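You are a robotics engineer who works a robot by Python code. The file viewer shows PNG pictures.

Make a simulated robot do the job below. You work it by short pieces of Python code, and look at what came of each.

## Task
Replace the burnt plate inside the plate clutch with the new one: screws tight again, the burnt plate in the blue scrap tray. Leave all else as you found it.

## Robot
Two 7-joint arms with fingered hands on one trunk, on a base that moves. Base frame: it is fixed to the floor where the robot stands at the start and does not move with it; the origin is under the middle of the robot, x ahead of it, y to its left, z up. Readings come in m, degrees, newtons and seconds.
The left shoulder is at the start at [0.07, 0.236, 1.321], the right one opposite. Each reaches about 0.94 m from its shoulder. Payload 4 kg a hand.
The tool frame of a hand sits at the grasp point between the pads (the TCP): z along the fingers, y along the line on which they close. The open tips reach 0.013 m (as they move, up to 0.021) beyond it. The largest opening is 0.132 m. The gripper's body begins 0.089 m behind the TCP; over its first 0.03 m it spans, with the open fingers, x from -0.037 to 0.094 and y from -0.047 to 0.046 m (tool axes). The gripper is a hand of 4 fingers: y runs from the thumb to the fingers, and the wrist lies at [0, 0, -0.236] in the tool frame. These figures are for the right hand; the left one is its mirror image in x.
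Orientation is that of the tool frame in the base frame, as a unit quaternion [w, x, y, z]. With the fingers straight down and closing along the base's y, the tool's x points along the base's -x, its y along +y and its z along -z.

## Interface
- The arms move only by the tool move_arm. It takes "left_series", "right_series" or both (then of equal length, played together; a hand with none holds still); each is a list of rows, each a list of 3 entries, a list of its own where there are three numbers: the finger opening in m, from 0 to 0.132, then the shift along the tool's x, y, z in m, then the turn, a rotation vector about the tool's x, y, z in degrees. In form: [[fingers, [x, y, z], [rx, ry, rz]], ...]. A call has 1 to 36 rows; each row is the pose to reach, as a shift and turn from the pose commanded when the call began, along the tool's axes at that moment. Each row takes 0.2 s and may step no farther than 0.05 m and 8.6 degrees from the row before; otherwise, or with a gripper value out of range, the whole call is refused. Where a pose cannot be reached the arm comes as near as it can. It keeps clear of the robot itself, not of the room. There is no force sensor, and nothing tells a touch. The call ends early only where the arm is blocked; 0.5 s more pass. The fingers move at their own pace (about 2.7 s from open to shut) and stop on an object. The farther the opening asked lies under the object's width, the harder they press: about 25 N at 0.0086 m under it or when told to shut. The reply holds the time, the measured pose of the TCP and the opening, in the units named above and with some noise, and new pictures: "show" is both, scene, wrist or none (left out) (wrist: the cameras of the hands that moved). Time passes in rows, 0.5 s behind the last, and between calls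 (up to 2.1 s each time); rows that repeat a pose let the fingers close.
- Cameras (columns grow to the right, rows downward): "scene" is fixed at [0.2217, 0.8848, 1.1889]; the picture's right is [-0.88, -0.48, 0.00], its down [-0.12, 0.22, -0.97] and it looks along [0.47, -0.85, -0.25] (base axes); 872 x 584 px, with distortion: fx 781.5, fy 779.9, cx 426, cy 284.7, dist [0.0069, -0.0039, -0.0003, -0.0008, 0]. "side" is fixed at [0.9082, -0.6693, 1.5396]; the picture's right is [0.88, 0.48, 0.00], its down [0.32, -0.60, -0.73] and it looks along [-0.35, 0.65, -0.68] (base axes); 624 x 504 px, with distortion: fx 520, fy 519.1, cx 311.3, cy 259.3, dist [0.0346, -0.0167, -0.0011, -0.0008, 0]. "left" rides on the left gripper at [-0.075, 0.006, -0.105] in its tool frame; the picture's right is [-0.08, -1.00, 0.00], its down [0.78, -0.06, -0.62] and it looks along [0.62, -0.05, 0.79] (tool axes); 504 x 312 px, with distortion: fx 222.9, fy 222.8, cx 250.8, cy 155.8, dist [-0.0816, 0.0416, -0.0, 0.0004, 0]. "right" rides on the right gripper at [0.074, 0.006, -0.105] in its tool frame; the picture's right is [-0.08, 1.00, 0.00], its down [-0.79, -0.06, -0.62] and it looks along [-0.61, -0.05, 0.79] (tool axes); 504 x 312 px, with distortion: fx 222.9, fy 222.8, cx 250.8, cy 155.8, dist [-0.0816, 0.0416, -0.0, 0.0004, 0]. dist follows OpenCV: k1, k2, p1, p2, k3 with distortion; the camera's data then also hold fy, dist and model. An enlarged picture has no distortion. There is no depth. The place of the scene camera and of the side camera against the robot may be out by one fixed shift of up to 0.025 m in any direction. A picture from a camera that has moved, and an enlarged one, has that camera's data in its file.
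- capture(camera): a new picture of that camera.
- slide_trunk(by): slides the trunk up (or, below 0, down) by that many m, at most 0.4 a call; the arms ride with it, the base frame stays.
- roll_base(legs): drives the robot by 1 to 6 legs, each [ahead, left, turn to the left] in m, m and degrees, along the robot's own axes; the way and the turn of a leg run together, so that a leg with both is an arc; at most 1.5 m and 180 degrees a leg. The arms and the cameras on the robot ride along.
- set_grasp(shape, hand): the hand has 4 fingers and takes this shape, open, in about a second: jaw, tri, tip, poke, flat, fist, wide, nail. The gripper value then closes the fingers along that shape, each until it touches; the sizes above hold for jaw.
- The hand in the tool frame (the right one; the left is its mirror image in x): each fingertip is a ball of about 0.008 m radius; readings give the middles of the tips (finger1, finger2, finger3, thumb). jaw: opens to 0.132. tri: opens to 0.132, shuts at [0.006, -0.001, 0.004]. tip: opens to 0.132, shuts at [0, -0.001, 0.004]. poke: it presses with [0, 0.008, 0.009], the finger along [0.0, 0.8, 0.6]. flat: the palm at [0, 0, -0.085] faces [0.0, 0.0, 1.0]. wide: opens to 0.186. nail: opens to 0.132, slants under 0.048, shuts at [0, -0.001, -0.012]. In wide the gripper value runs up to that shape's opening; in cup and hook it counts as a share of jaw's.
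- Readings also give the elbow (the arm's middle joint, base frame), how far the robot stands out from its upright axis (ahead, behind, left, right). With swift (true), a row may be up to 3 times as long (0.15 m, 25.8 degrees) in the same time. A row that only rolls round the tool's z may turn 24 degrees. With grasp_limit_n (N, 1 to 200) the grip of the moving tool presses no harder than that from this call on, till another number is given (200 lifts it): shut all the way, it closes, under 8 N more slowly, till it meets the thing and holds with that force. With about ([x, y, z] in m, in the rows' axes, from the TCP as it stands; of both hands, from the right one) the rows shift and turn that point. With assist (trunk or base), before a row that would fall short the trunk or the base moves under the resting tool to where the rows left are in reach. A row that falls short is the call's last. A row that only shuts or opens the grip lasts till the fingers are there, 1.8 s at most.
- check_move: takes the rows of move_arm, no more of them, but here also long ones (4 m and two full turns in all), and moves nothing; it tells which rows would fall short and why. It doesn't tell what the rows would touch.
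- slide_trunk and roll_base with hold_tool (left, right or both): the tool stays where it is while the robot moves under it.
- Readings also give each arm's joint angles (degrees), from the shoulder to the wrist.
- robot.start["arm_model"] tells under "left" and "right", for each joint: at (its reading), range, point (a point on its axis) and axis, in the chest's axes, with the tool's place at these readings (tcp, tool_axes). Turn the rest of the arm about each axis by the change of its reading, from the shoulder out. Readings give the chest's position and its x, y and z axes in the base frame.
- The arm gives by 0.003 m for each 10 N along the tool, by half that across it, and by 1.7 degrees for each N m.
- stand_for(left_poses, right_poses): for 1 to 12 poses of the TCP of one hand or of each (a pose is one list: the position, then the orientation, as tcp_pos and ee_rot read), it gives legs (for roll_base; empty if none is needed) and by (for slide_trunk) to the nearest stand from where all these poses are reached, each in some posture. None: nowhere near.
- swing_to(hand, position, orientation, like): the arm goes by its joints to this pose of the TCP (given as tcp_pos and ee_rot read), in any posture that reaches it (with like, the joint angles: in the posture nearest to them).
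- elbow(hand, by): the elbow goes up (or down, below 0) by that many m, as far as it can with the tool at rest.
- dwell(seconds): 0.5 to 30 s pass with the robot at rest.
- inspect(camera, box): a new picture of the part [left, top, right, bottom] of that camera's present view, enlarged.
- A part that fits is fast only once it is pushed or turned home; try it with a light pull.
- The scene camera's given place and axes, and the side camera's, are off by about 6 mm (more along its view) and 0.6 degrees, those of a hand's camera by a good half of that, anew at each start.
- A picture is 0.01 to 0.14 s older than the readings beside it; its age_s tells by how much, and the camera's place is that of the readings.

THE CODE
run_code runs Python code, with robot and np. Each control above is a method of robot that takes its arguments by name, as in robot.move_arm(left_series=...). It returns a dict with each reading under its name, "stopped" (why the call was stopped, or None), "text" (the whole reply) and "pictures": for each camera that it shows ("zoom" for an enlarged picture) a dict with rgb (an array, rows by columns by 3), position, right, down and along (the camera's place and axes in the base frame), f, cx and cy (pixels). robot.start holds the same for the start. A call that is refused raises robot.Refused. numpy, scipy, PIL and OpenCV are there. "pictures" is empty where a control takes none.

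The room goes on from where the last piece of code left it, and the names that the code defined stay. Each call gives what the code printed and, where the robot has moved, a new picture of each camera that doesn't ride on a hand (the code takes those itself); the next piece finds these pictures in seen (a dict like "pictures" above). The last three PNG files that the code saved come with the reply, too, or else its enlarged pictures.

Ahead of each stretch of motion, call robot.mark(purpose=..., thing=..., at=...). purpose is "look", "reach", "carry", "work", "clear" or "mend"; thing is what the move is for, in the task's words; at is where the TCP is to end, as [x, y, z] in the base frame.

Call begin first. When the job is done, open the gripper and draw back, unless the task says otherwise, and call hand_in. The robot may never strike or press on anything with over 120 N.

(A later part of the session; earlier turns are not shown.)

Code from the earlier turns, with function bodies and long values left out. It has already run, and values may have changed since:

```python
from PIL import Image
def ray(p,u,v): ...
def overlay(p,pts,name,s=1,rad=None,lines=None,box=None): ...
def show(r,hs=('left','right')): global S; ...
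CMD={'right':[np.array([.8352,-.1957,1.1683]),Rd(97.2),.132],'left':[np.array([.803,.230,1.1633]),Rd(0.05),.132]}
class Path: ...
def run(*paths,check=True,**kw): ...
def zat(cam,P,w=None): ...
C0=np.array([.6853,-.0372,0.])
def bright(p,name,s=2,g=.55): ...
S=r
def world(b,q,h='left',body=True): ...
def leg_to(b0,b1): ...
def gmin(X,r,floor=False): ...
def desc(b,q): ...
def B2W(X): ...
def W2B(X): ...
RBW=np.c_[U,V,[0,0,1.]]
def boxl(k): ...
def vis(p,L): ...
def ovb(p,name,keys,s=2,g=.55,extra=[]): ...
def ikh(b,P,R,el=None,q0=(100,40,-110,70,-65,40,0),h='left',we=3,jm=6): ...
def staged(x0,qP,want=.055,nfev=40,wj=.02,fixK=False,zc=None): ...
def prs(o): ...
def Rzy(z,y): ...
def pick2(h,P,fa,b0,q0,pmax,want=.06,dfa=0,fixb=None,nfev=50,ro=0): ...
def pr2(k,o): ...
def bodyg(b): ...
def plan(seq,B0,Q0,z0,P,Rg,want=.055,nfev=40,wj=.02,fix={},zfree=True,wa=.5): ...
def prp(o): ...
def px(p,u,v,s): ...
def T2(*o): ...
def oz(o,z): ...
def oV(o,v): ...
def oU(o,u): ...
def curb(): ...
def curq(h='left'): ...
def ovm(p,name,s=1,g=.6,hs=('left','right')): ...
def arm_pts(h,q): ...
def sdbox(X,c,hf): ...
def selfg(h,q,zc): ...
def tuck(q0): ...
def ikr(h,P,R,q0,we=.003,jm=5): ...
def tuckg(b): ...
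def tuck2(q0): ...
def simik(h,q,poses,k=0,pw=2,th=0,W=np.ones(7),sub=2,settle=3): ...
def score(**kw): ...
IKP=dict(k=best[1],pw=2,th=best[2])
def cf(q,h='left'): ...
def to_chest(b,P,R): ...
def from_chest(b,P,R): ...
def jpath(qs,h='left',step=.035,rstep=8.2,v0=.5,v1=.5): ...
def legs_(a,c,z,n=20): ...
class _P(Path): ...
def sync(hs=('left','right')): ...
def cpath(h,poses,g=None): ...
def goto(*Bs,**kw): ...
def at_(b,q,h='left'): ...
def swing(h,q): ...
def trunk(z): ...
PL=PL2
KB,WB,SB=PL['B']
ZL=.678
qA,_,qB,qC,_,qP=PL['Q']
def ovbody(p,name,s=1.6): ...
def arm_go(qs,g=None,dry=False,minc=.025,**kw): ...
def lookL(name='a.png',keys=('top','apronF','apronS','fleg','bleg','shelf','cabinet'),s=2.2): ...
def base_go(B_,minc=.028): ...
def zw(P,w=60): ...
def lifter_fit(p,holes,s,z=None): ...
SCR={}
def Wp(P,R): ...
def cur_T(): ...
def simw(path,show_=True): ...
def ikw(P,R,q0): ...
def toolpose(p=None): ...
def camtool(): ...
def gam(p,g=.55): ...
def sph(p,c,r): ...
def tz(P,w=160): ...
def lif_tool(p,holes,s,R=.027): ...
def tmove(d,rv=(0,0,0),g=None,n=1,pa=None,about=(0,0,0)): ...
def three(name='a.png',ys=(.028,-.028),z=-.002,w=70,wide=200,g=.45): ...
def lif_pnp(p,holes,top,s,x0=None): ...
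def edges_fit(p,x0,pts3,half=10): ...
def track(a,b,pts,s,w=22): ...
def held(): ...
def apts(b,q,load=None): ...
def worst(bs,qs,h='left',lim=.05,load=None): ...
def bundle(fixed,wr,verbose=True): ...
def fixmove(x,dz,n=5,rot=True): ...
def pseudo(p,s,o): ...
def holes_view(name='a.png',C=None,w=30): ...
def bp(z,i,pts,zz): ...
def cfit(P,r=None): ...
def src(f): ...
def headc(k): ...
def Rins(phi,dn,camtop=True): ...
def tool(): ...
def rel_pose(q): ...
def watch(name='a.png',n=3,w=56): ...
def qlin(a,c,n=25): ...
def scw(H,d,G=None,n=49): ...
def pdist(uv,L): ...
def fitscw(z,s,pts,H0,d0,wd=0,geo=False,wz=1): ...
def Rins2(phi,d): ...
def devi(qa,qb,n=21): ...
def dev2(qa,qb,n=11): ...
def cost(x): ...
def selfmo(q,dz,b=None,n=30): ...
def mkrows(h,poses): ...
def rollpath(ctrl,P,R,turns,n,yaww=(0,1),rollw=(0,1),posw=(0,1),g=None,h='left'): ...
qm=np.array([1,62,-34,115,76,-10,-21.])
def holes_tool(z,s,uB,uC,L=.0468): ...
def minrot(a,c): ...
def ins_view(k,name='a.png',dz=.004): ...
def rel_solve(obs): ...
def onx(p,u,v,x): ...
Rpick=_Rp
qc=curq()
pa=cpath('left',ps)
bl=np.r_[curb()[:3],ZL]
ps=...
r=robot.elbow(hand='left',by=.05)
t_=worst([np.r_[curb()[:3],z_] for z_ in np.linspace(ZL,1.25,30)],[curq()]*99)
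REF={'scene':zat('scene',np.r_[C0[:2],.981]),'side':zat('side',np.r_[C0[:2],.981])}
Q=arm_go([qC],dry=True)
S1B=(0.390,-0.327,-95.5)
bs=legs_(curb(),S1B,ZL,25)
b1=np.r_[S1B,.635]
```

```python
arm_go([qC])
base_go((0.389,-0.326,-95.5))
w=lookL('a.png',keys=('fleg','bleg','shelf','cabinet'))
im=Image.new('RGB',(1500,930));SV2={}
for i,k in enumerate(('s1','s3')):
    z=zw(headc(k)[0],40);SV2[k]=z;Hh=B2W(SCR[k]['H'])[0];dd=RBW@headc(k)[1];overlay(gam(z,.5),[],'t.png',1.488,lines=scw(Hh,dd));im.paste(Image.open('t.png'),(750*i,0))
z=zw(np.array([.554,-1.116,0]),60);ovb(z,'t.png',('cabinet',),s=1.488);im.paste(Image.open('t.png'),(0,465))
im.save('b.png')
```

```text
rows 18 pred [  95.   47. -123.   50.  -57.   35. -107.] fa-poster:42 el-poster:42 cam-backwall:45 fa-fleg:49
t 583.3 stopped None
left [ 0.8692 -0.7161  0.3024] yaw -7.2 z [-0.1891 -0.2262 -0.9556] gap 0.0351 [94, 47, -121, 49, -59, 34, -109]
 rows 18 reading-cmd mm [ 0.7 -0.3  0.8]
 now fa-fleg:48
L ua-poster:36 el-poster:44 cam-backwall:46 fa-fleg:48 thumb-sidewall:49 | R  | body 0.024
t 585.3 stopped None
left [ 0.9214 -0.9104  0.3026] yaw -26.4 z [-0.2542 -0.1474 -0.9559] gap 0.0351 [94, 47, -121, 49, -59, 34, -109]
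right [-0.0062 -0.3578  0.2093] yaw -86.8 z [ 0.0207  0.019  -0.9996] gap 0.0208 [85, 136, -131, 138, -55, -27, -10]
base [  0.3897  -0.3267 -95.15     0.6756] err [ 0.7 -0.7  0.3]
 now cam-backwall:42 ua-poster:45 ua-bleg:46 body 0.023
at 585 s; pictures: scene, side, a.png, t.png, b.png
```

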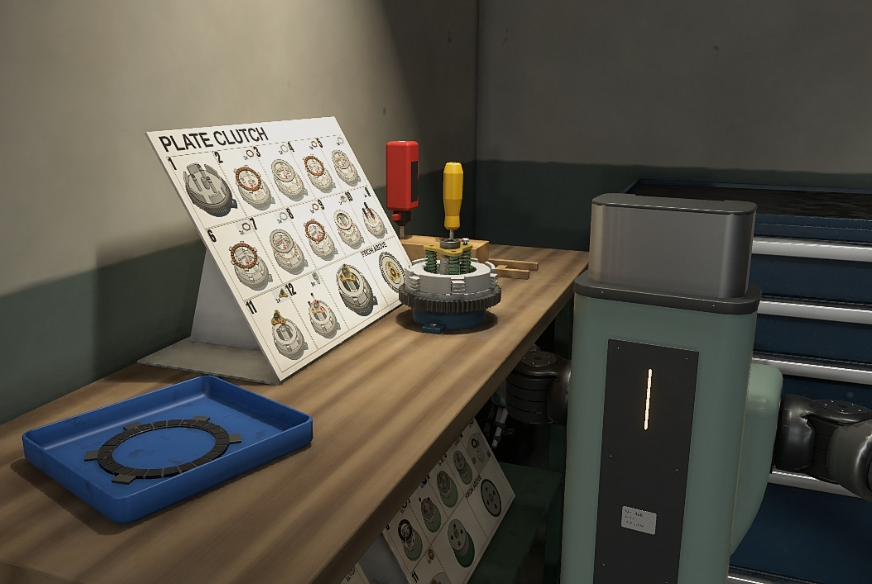

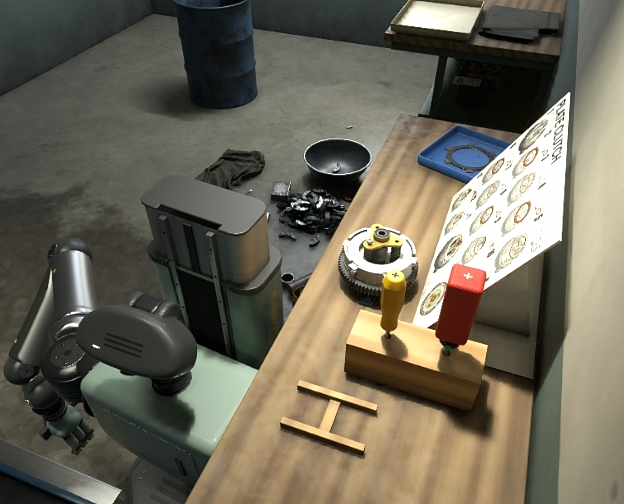

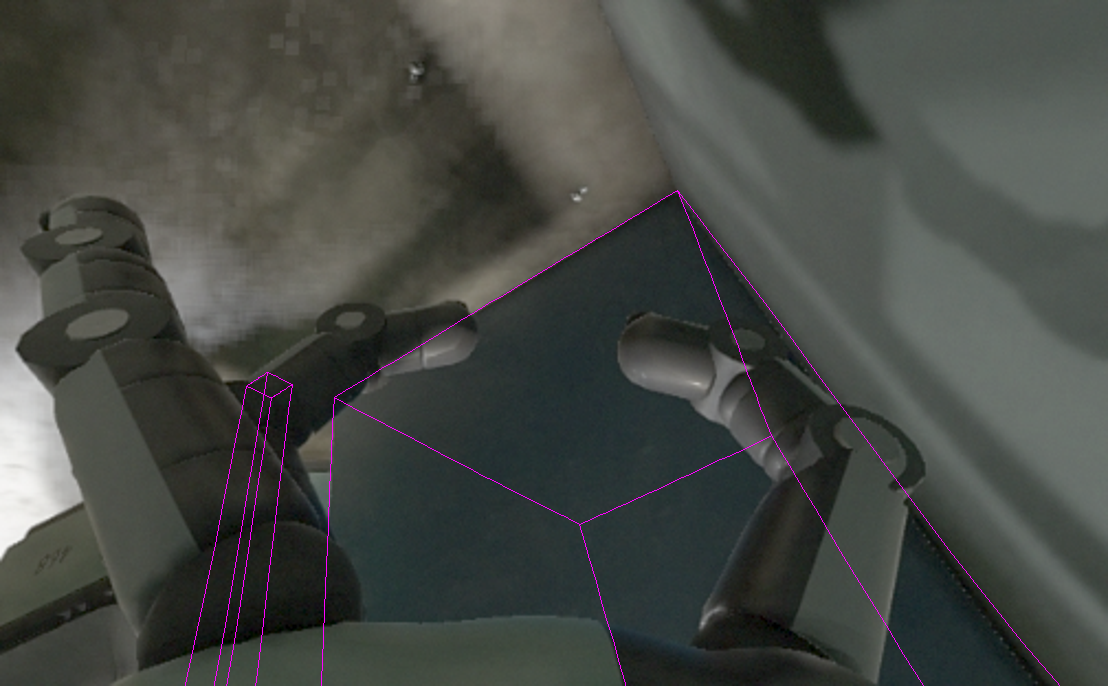

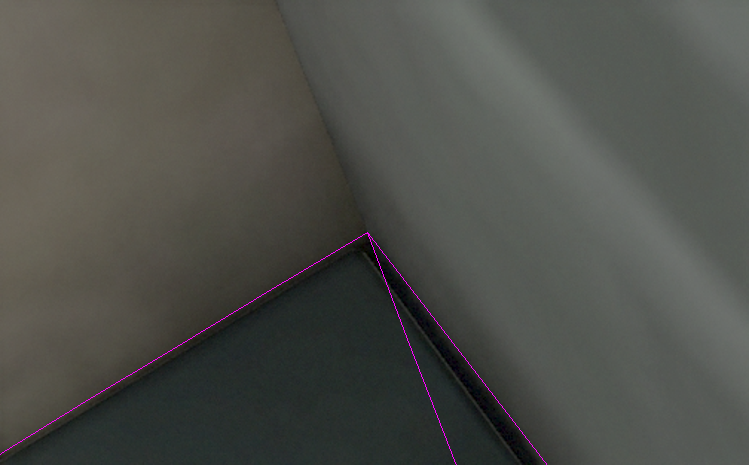

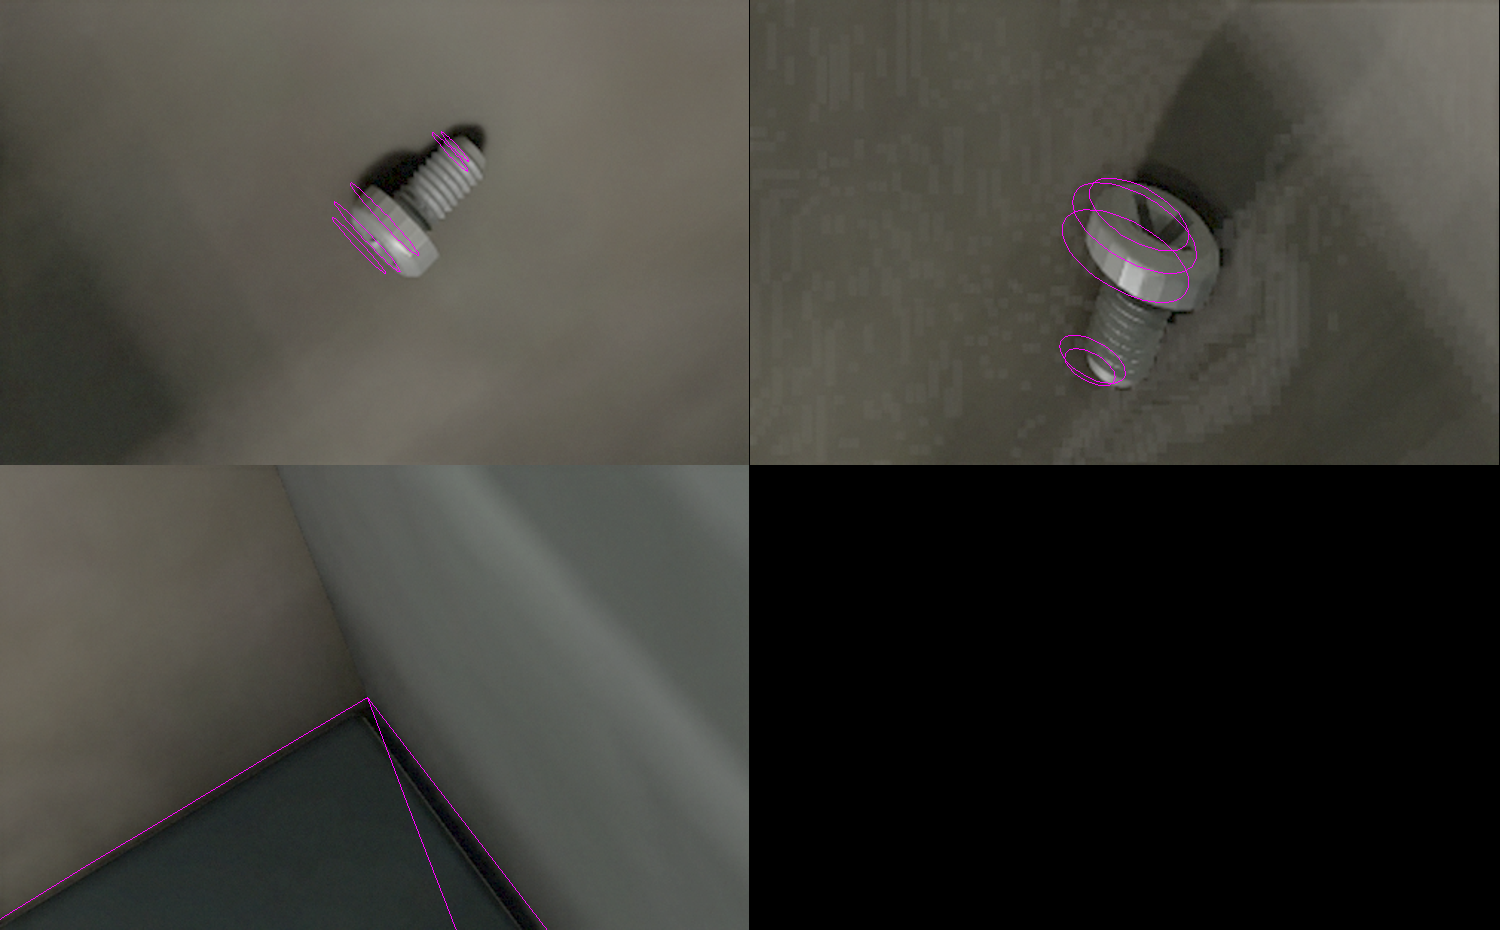

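```python
def simb(path,b,q=None):
    q=curq() if q is None else q;T0,R0=cf(curq());P0,Rc,_=CMD['left'];M=R0@Rc.T;dz=b[3]-curb()[3]
    Q=simik('left',q,[(T0+M@(e[0]-P0-[0,0,dz]),M@e[1]) for e in path.p],**IKP);print('rows',len(Q),'pred',Q[-1].round(),worst([b]*999,Q,load=0,lim=.04));return Q
G1=np.array([.6255,-1.0275,.002])
for zc in (.645,.635,.625):
  for pt in (-28,-32):
    b=np.r_[curb()[:3],zc];Pw,Rw=Wp(G1+[.01,0,.04],Rpick(-19,pt,-5));pa=Path('left');pa.last[0]=pa.last[0]+[0,0,zc-curb()[3]]
    pa.curve([B2W(np.array((0.76,-0.99,0.15)))[0]],Pw,Rw,step=.04).to(B2W(G1)[0],step=.012);print(zc,pt,end=' ');simb(pa,b)
```

```text
0.645 -28 rows 14 pred [  67.   26. -131.   52.  -13.   -8. -153.] ua-fleg:10 thumb-cabinet:12 ua-poster:22 el-bleg:29 palm-cabinet:32 ua-bleg:32 fing-sidewall:36
0.645 -32 rows 14 pred [  66.   28. -131.   54.   -8.  -11. -154.] thumb-cabinet:12 ua-fleg:16 ua-poster:19 el-bleg:22 ua-bleg:28 palm-cabinet:34 fing-sidewall:38
0.635 -28 rows 14 pred [  68.   27. -130.   55.  -14.   -9. -153.] thumb-cabinet:12 ua-fleg:13 ua-poster:19 el-bleg:28 ua-bleg:32 palm-cabinet:32 fing-sidewall:36
0.635 -32 rows 14 pred [  67.   29. -131.   57.   -9.  -12. -154.] thumb-cabinet:12 ua-poster:15 ua-fleg:19 el-bleg:21 ua-bleg:27 palm-cabinet:34 fing-sidewall:38
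0.625 -28 rows 14 pred [  70.   28. -130.   58.  -15.   -9. -153.] thumb-cabinet:12 ua-poster:15 ua-fleg:17 el-bleg:27 ua-bleg:31 palm-cabinet:32 fing-sidewall:36
0.625 -32 rows 14 pred [  69.   30. -131.   60.   -9.  -13. -154.] ua-poster:12 thumb-cabinet:12 el-bleg:20 ua-fleg:23 ua-bleg:27 palm-cabinet:34 fing-sidewall:38
at 585 s; pictures: none, as the robot has not moved
```

```python
R1=Rpick(-19,-30,-5)
for zc in (.645,.635,.625):
    b=np.r_[curb()[:3],zc];q,e=ikh(b,G1,R1,q0=np.array([67,28,-131,55,-11,-10,-153.]))
    L=[q]+selfmo(q,-.03,b)[1:]
    for q_ in L[::2][:6]: print(zc,q_.round().astype(int),'elz %.3f'%world(b,q_,body=False)[0][10][2],worst([b],[q_],lim=.035,load=0))
b=curb()
for via in ([(0.76,-0.99,0.2)],[(0.72,-0.97,0.22)],[(0.78,-1.02,0.15)]):
    Pw,Rw=Wp(G1+[.01,0,.08],R1);pa=Path('left').curve([B2W(np.array(v))[0] for v in via],Pw,Rw,step=.04);Q=simb(pa,b)
    print('   lowered',worst([np.r_[b[:3],.635]],[Q[-1]],lim=.04,load=0))
```

```text
0.645 [  65   26 -129   52  -12   -8 -155] elz 0.494 thumb-cabinet:11 ua-fleg:12 palm-cabinet:32 fing-sidewall:34
0.645 [  63   28 -122   51  -14  -10 -160] elz 0.486 thumb-cabinet:11 ua-fleg:19 palm-cabinet:32 fing-sidewall:34
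0.645 [  60   29 -115   51  -16  -11 -166] elz 0.478 thumb-cabinet:11 ua-fleg:25 palm-cabinet:32 ua-poster:34 fing-sidewall:34
0.645 [  58   30 -110   51  -17  -12 -170] elz 0.472 thumb-cabinet:11 ua-fleg:29 ua-poster:30 palm-cabinet:32 fing-sidewall:34
0.645 [  58   30 -110   51  -17  -12 -170] elz 0.472 thumb-cabinet:11 ua-fleg:29 ua-poster:30 palm-cabinet:32 fing-sidewall:34
0.635 [  67   28 -129   55  -12   -9 -155] elz 0.493 thumb-cabinet:11 ua-fleg:16 palm-cabinet:32 fing-sidewall:34
0.635 [  64   29 -122   54  -14  -11 -160] elz 0.484 thumb-cabinet:11 ua-fleg:23 palm-cabinet:32 fing-sidewall:34
0.635 [  61   31 -115   54  -17  -12 -166] elz 0.475 thumb-cabinet:11 ua-poster:29 ua-fleg:29 palm-cabinet:32 fing-sidewall:34
0.635 [  59   32 -109   54  -18  -13 -170] elz 0.469 thumb-cabinet:11 ua-poster:24 palm-cabinet:32 ua-fleg:34 fing-sidewall:34
0.625 [  68   29 -129   57  -13  -10 -155] elz 0.492 thumb-cabinet:11 ua-fleg:19 palm-cabinet:32 fing-sidewall:34
0.625 [  66   31 -122   57  -15  -12 -160] elz 0.482 thumb-cabinet:11 ua-fleg:27 ua-poster:30 palm-cabinet:32 fing-sidewall:34
0.625 [  63   32 -114   57  -17  -13 -166] elz 0.473 thumb-cabinet:11 ua-poster:24 palm-cabinet:32 ua-fleg:33 fing-sidewall:34
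0.625 [  60   33 -109   57  -19  -14 -170] elz 0.465 thumb-cabinet:11 ua-poster:19 palm-cabinet:32 fing-sidewall:34
rows 10 pred [  74.   33. -131.   65.  -14.  -13. -154.] thumb-cabinet:22 el-bleg:24 ua-bleg:29 ua-fleg:30 ua-poster:31 fing-sidewall:37
   lowered thumb-cabinet:22 ua-fleg:30 fing-sidewall:37
rows 10 pred [  74.   33. -131.   65.  -14.  -13. -154.] el-bleg:17 thumb-cabinet:22 ua-bleg:24 ua-poster:28 ua-fleg:30 fing-sidewall:37
   lowered thumb-cabinet:22 ua-fleg:30 fing-sidewall:37
rows 10 pred [  74.   33. -131.   65.  -14.  -13. -154.] thumb-cabinet:22 ua-fleg:30 ua-poster:37 fing-sidewall:37 el-bleg:37 ua-bleg:38
   lowered thumb-cabinet:22 ua-fleg:30 fing-sidewall:37
at 585 s; pictures: none, as the robot has not moved
```

```python
robot.mark(purpose='reach',thing='second screw on the floor',at=B2W(G1)[0].tolist())
Pw,Rw=Wp(G1+[.01,0,.08],R1);pa=Path('left').curve([B2W(np.array((0.78,-1.02,0.15)))[0]],Pw,Rw,step=.04)
run(pa);print(worst([curb()],[curq()],lim=.04))
t_=worst([np.r_[curb()[:3],.632]],[curq()],lim=.04,load=0);print('lowered',t_);assert int(t_.split()[0].split(':')[1])>15
trunk(.632);print(worst([curb()],[curq()],lim=.04),W2B(np.array(S['left_tcp_pos'])))
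w=lookL('a.png',keys=('cabinet',))
Pt,Rt=tool();Hc_t=Rt.T@(B2W(headc('s1')[0])[0]-Pt);d_t=Rt.T@RBW@headc('s1')[1]
z=tz(Hc_t+d_t*.004,70);overlay(gam(z,.5),[],'b.png',2.6,lines=scw(Hc_t-d_t*.00185,d_t));print(Hc_t,d_t)
```

```text
t 587.7 stopped None
left [ 0.7577 -0.9382  0.0816] yaw -99.1 z [-0.0089 -0.5074 -0.8617] gap 0.0351 [74, 33, -131, 66, -14, -13, -153]
 rows 10 reading-cmd mm [-0.7  2.2 -0.4]
thumb-cabinet:22 ua-fleg:30 fing-sidewall:38
lowered thumb-cabinet:22 ua-fleg:30 fing-sidewall:38 ua-poster:39
t 588.9 stopped None
left [ 0.7594 -0.9387  0.039 ] yaw -99.1 z [-0.0146 -0.5093 -0.8605] gap 0.0351 [74, 33, -131, 65, -14, -13, -153]
chest [0.428, -0.2763, 0.6346]
thumb-cabinet:22 ua-fleg:30 fing-sidewall:38 [ 0.6367 -1.0259  0.039 ]
[ 0.0108 -0.0226  0.0304] [-0.6381  0.3667  0.6771]
at 589 s; pictures: scene, side, a.png, b.png
```

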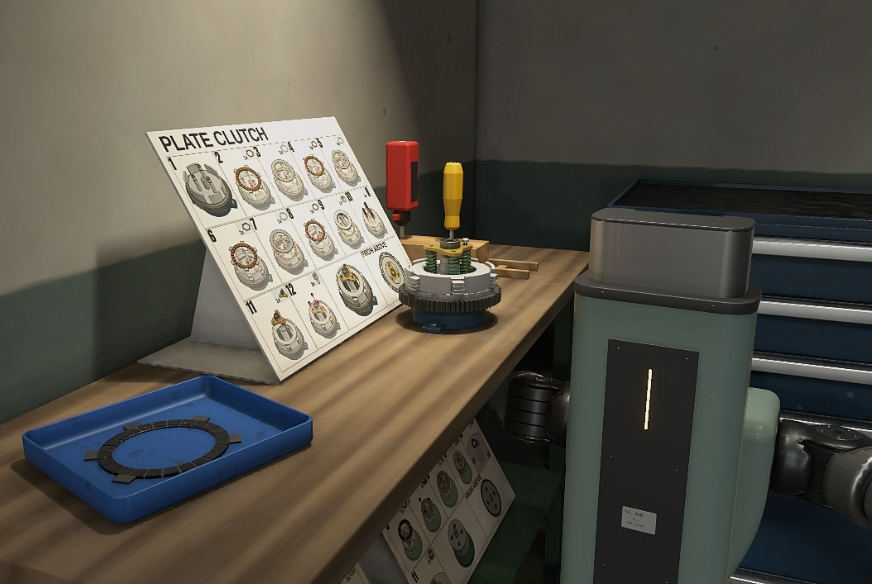

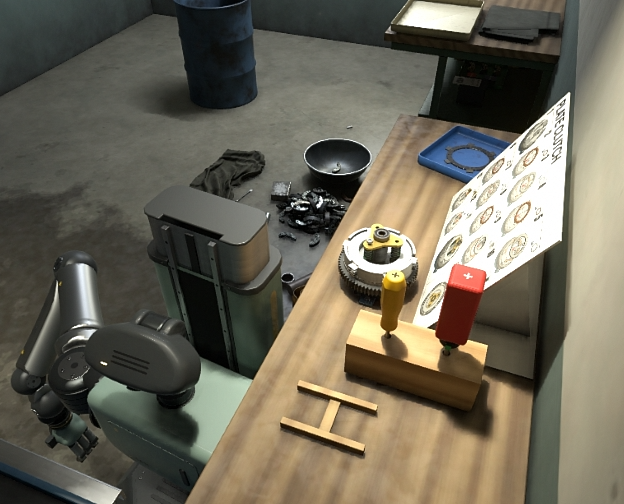

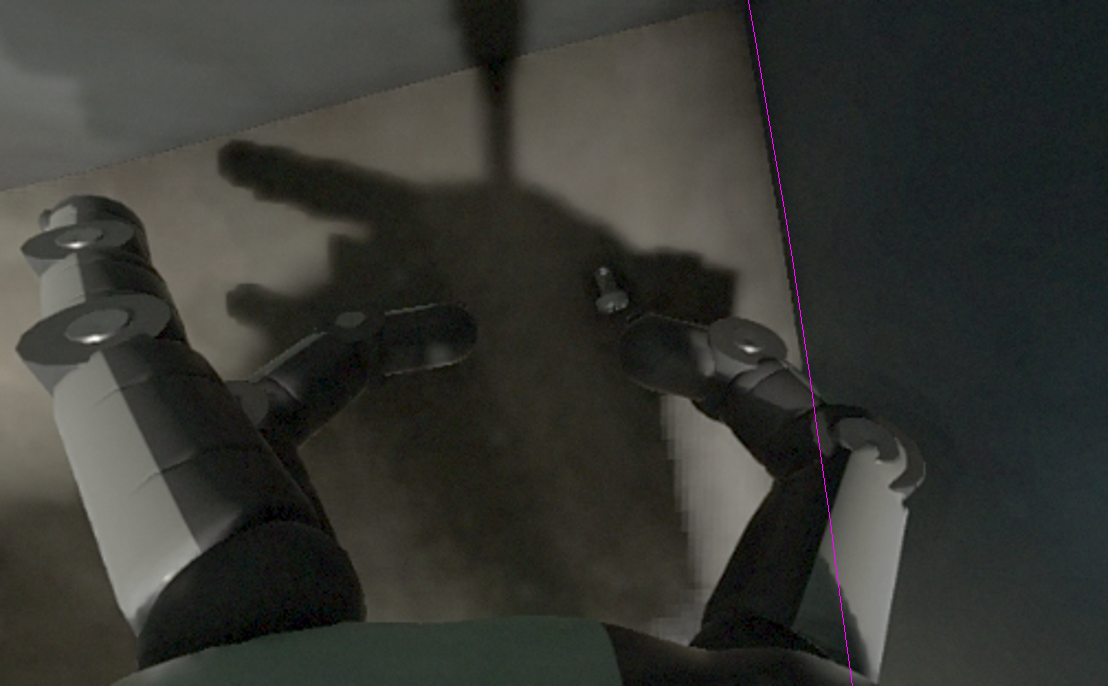

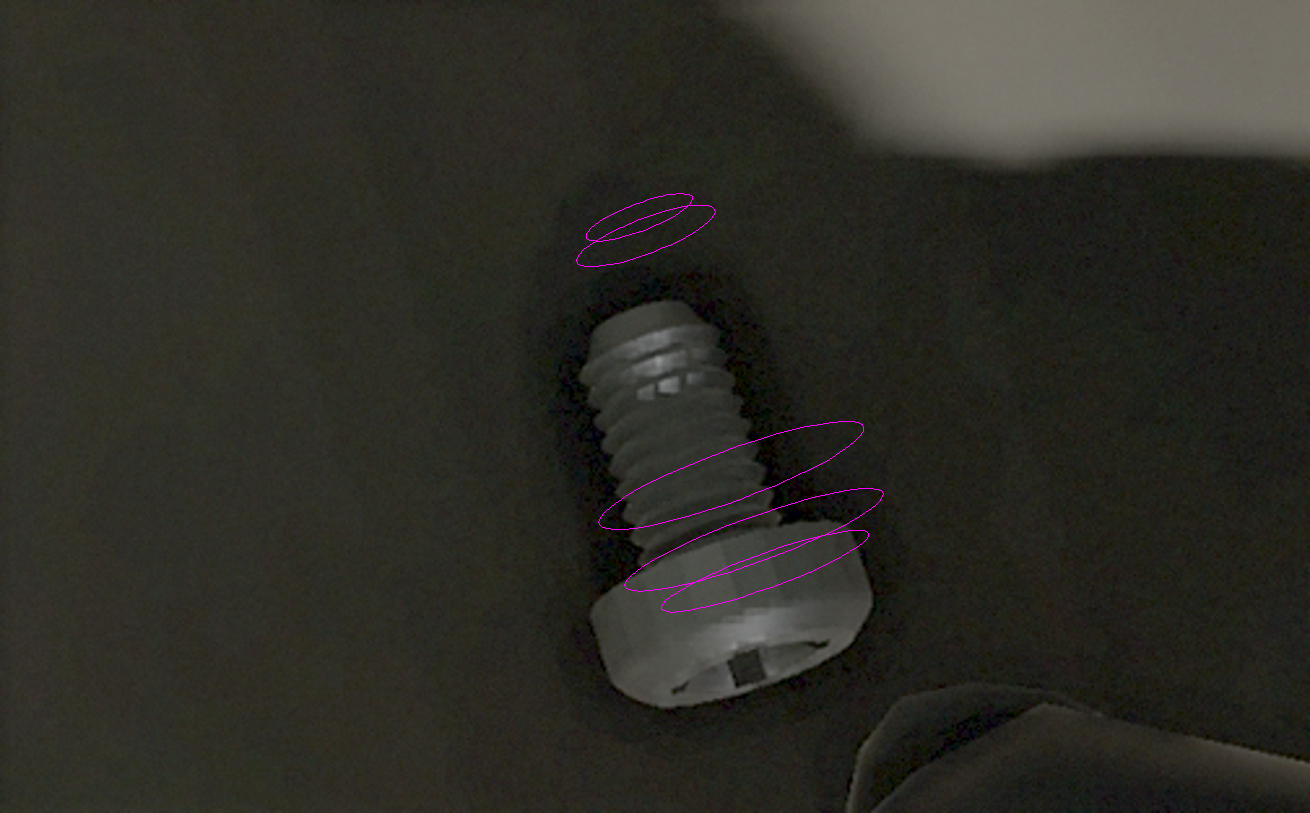

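```python
Pt,Rt=tool();up=Rt.T@[0,0,1]
def onh(z,u,v,s,h,Pz=None):
    o,r=ray(*px(z,u,v,s));return o+r*(h-(tool()[0][2] if Pz is None else Pz)-up@o)/(up@r)
Ht=onh(z,750,667,2.6,.0062);Tt=onh(z,640,318,2.6,.0026);d_t=(Tt-Ht)/np.linalg.norm(Tt-Ht);print(Ht*1000,Tt*1000,np.linalg.norm(Tt-Ht),d_t)
print('bench H',W2B(Pt+Rt@Ht),'head az',np.degrees(np.arctan2(*(RBW.T@Rt@-d_t)[1::-1])))
overlay(gam(z,.5),[],'b.png',2.6,lines=scw(Ht,d_t))
zc_=tz(Rt.T@(B2W(np.array([.554,-1.03,0]))[0]-Pt),90);Lc=(B2W(np.array([[.554,-1.1,0],[.554,-.95,0]]))-Pt)@Rt;overlay(gam(zc_,.4),[],'a.png',2,lines=[Lc])
```

```text
[ 15.1844 -22.9939  27.1717] [  5.7806 -18.1154  37.2968] 0.014654340794633309 [-0.6417  0.3329  0.6909]
bench H [ 0.6168 -1.0208  0.0062] head az 95.05452355323229
at 589 s; pictures: b.png, a.png
```

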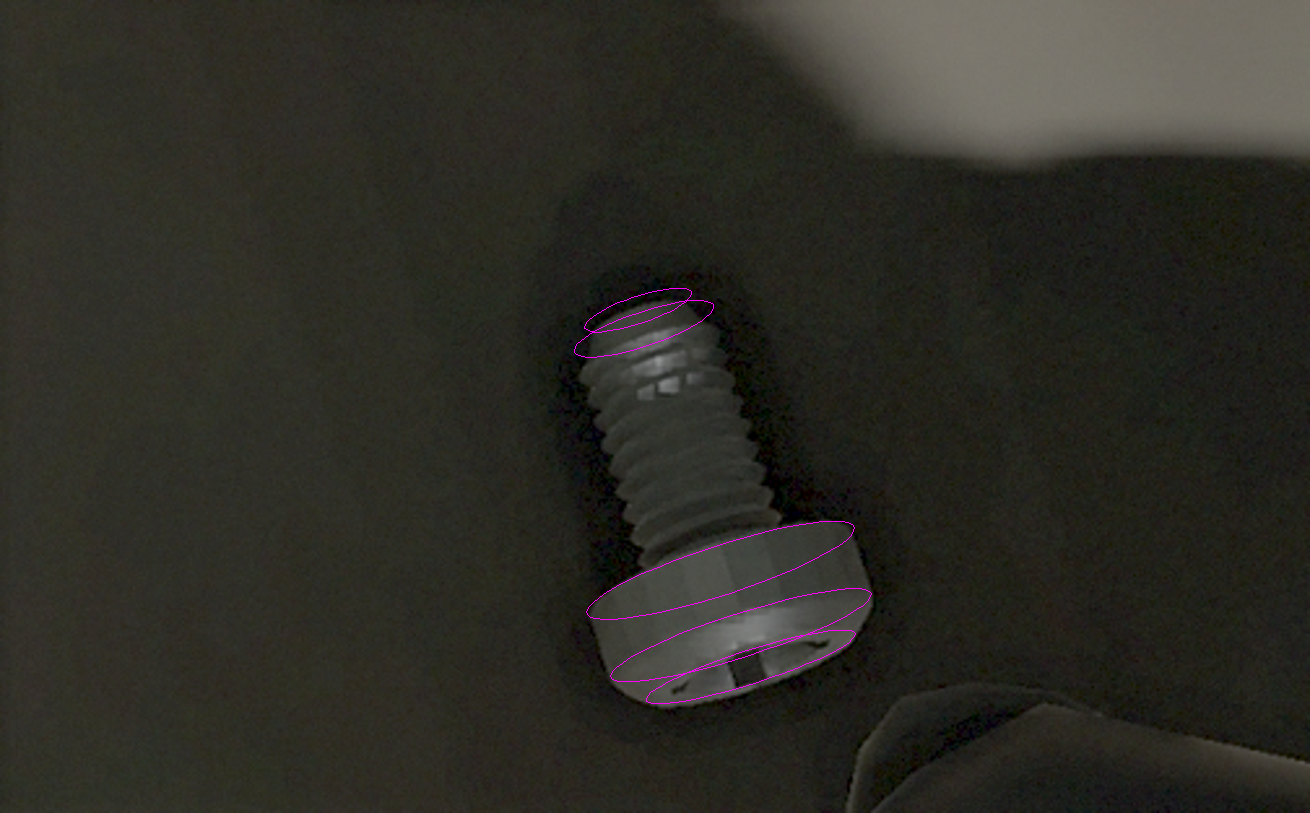

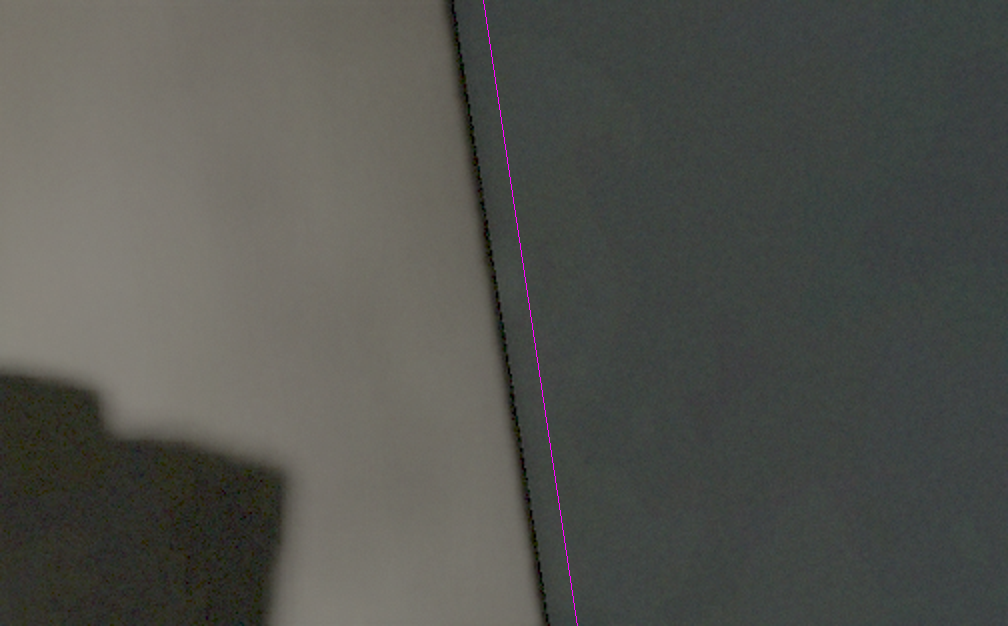

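```python
Hc_w=Pt+Rt@(Ht+d_t*.0025);fin=Hc_w+RBW@np.array([.0092,-.0011,0]);Rc=CMD['left'][1]
goal=fin-Rc@np.array([0,-.0015,-.004]);goal[2]=.001;print(W2B(goal))
r=robot.elbow(hand='left',by=-.012);show(r,['left']);print(worst([curb()],[curq()],lim=.04),np.array(r['left_tcp_pos'])-Pt)
pa=Path('left').curve([goal+[0,0,.025]],goal+[0,0,.008],n=5,v0=.6,v1=.4)
Q=simb(Path('left').to(goal,step=.01),curb())
run(pa);print(worst([curb()],[curq()],lim=.04),W2B(np.array(S['left_tcp_pos'])),S['left_fingertips'])
Pt2,Rt2=tool();H2=Rt2.T@(Pt+Rt@Ht-Pt2);d2=Rt2.T@Rt@d_t
z=tz([0,-.003,-.002],120);overlay(gam(z,.45),[],'a.png',2.8,lines=scw(H2,d2))
```

```text
[ 0.6273 -1.0267  0.001 ]
t 589.6 stopped None
left [ 0.7593 -0.9389  0.0387] yaw -99.1 z [-0.0146 -0.5093 -0.8605] gap 0.0351 [71, 35, -124, 66, -16, -14, -158]
thumb-cabinet:22 ua-poster:32 fing-sidewall:37 ua-fleg:37 [-0.0001 -0.0002 -0.0003]
rows 4 pred [  68.   28. -130.   57.  -12.  -11. -153.] thumb-cabinet:13 ua-fleg:18 palm-cabinet:34 ua-poster:35 fing-sidewall:36
t 591.0 stopped None
left [ 0.7498 -0.9403  0.0081] yaw -99.1 z [-0.0146 -0.5093 -0.8605] gap 0.0351 [67, 31, -124, 59, -14, -12, -158]
 rows 5 reading-cmd mm [-0.4  0.3 -0.9]
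thumb-cabinet:13 ua-fleg:27 palm-cabinet:34 ua-poster:35 fing-sidewall:36 [ 0.6269 -1.0263  0.0081] [[-0.0243, 0.1018, -0.0124], [-0.0001, 0.0259, -0.0109], [0.0237, 0.103, -0.0119], [0.0, -0.0268, -0.0128]]
at 591 s; pictures: scene, side, a.png
```

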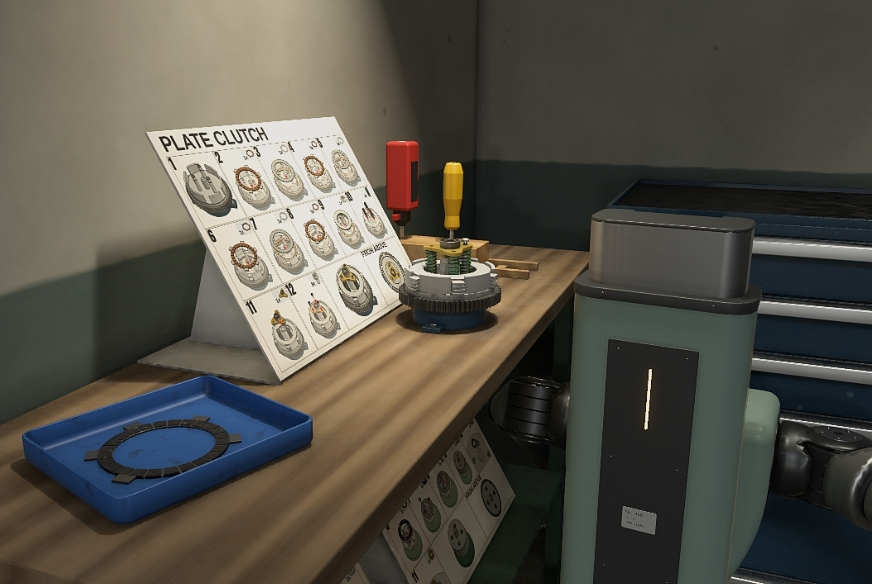

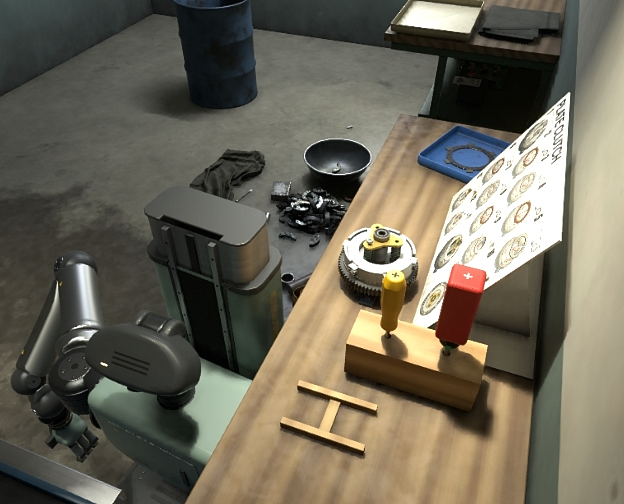

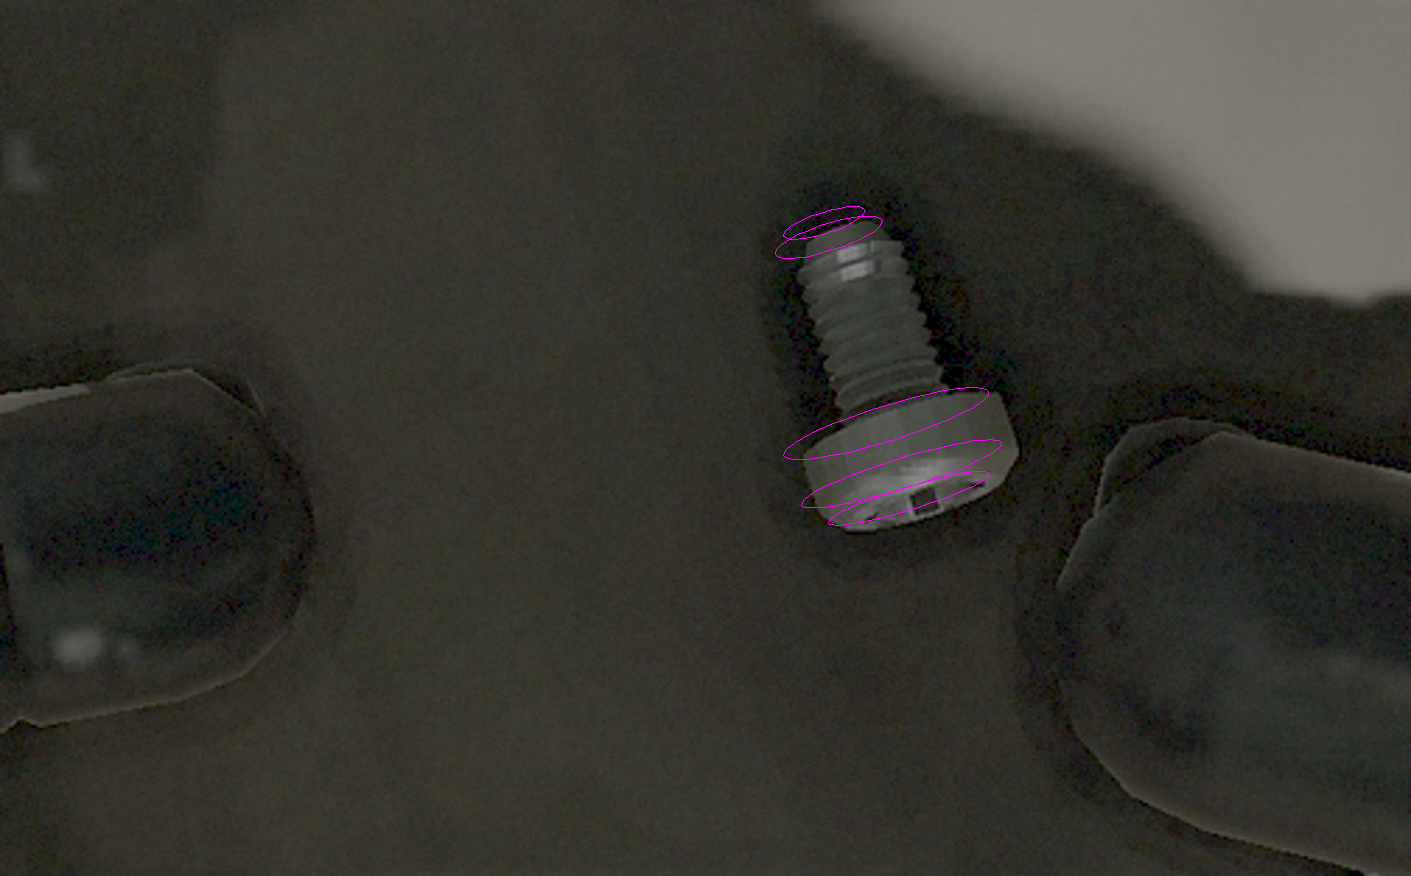

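```python
goal2=goal+Rc@np.array([0,-.0005,0])+[0,0,.001]
run(Path('left').to(goal2+[0,0,.003],n=1).to(goal2,n=1).grip(.024,1).grip(.015,1),grasp_limit_n=5)
print(S['left_fingertips'])
z=tz([0,-.003,-.002],90);bright(z,'a.png',2.8,.45)
```

```text
t 593.8 stopped None
left [ 0.7482 -0.94    0.0003] yaw -99.1 z [-0.0131 -0.5083 -0.8611] gap 0.0134 [66, 30, -124, 57, -14, -12, -158]
 rows 4 reading-cmd mm [-1.5  0.6 -1.7]
[[-0.0231, 0.1017, -0.0112], [0.0005, 0.0142, -0.0114], [0.0227, 0.1021, -0.012], [-0.0001, -0.0172, -0.0119]]
at 594 s; pictures: scene, side, a.png
```

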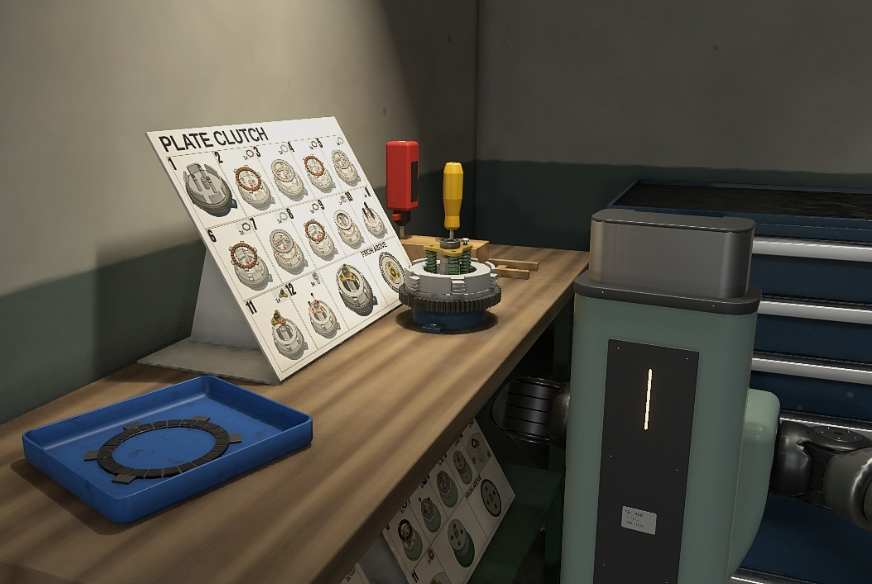

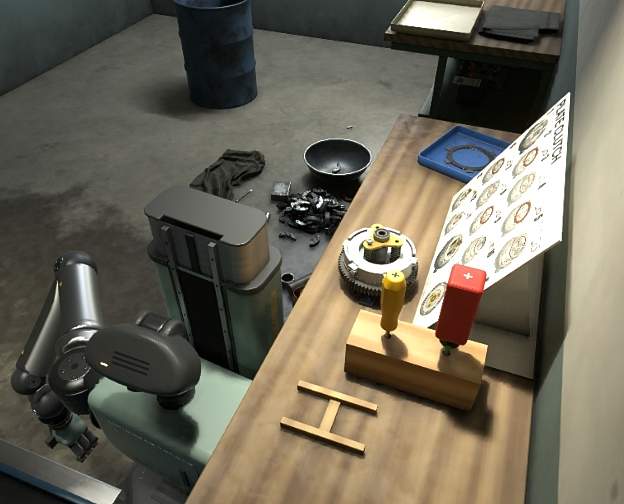

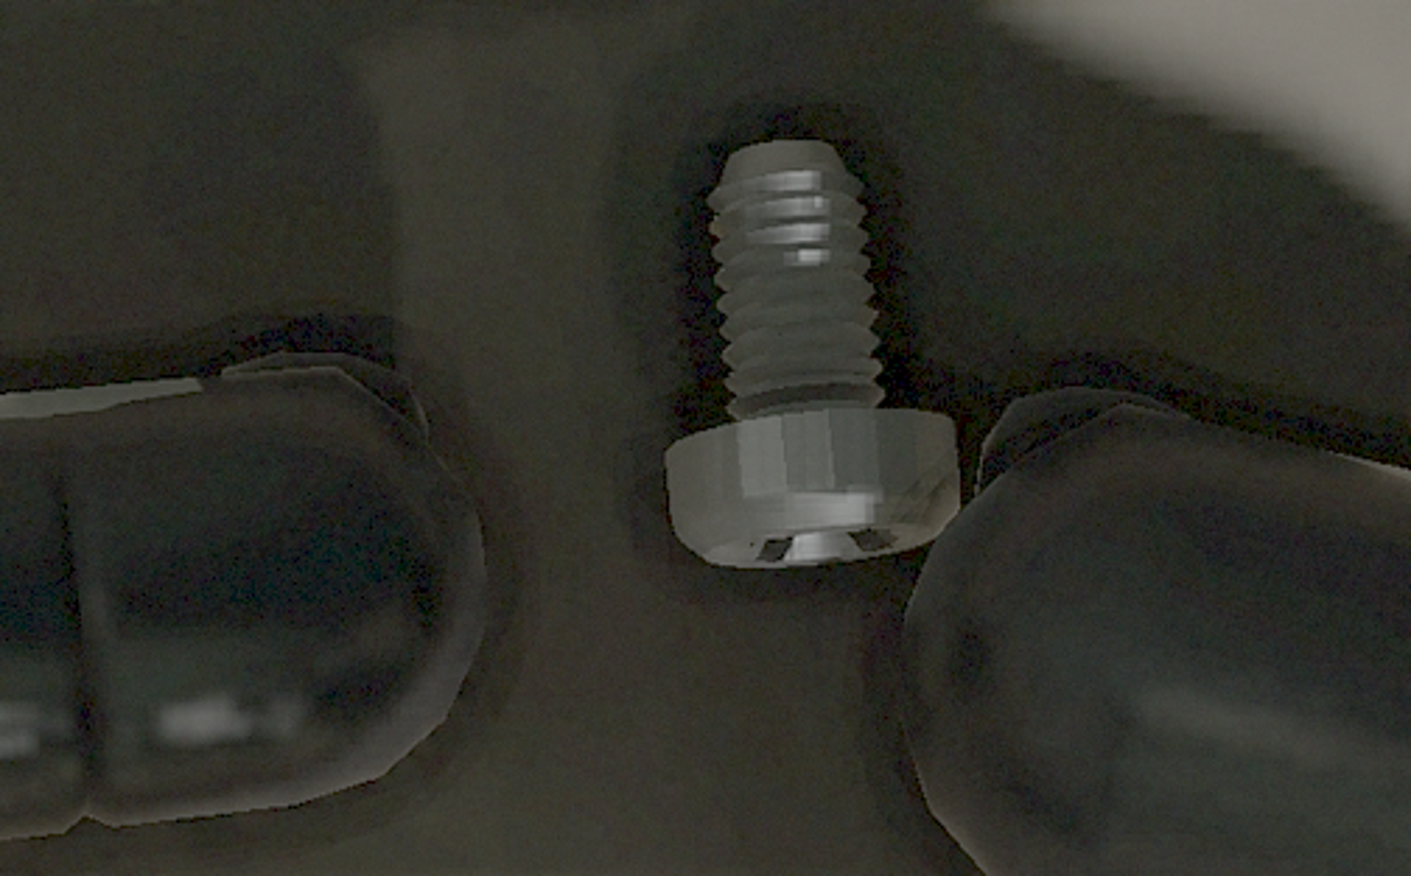

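```python
Pt,Rt=tool();up=Rt.T@[0,0,1]
pts={0:[(770,567),(715,560),(925,545)],1:[(668,500),(960,480),(820,492)],2:[(666,455),(955,420),(810,411)],4:[(785,139),(730,155),(835,145)],3:[(710,195),(864,185)]}
for dz in (0,.002,.004):
    Ht=onh(z,817,541,2.8,.0062,Pt[2]+dz);Tt=onh(z,783,152,2.8,.0026,Pt[2]+dz);d_=(Tt-Ht)/np.linalg.norm(Tt-Ht)
    w_=np.linalg.norm(onh(z,666,475,2.8,.0056,Pt[2]+dz)-onh(z,959,450,2.8,.0056,Pt[2]+dz))
    print(dz,'head centre',((Ht+d_*.0025)*1000).round(1),'d',d_.round(3),'len %.2f width %.2f'%(np.linalg.norm(Tt-Ht)*1000,w_*1000))
```

```text
0 head centre [-2.3 -4.5 -5.2] d [-0.693  0.137  0.708] len 14.36 width 10.58
0.002 head centre [-1.1 -4.7 -3.6] d [-0.696  0.138  0.705] len 14.58 width 10.75
0.004 head centre [ 0.  -4.8 -2. ] d [-0.698  0.138  0.702] len 14.80 width 10.92
at 594 s; pictures: none, as the robot has not moved
```

```python
Pc,Rc,_=CMD['left'];hx=Rc[:,0]*[1,1,0];hx/=np.linalg.norm(hx)
run(Path('left').to(Pc+hx*.0018+[0,0,-.0004],n=1).wait(1).grip(0.,2),grasp_limit_n=5)
print(S['left_fingertips'])
z=tz([-.002,-.003,-.002],70);bright(z,'a.png',2.8,.45)
```

```text
t 595.9 stopped None
left [ 0.7498 -0.9389  0.0025] yaw -99.0 z [-0.005  -0.5089 -0.8608] gap 0.003 [66, 30, -125, 58, -14, -13, -158]
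 rows 4 reading-cmd mm [-0.3 -0.1  0.9]
[[-0.0224, 0.0911, -0.0036], [0.0002, 0.0088, -0.0105], [0.0227, 0.0986, -0.0092], [-0.0003, -0.0127, -0.0121]]
at 596 s; pictures: scene, side, a.png
```

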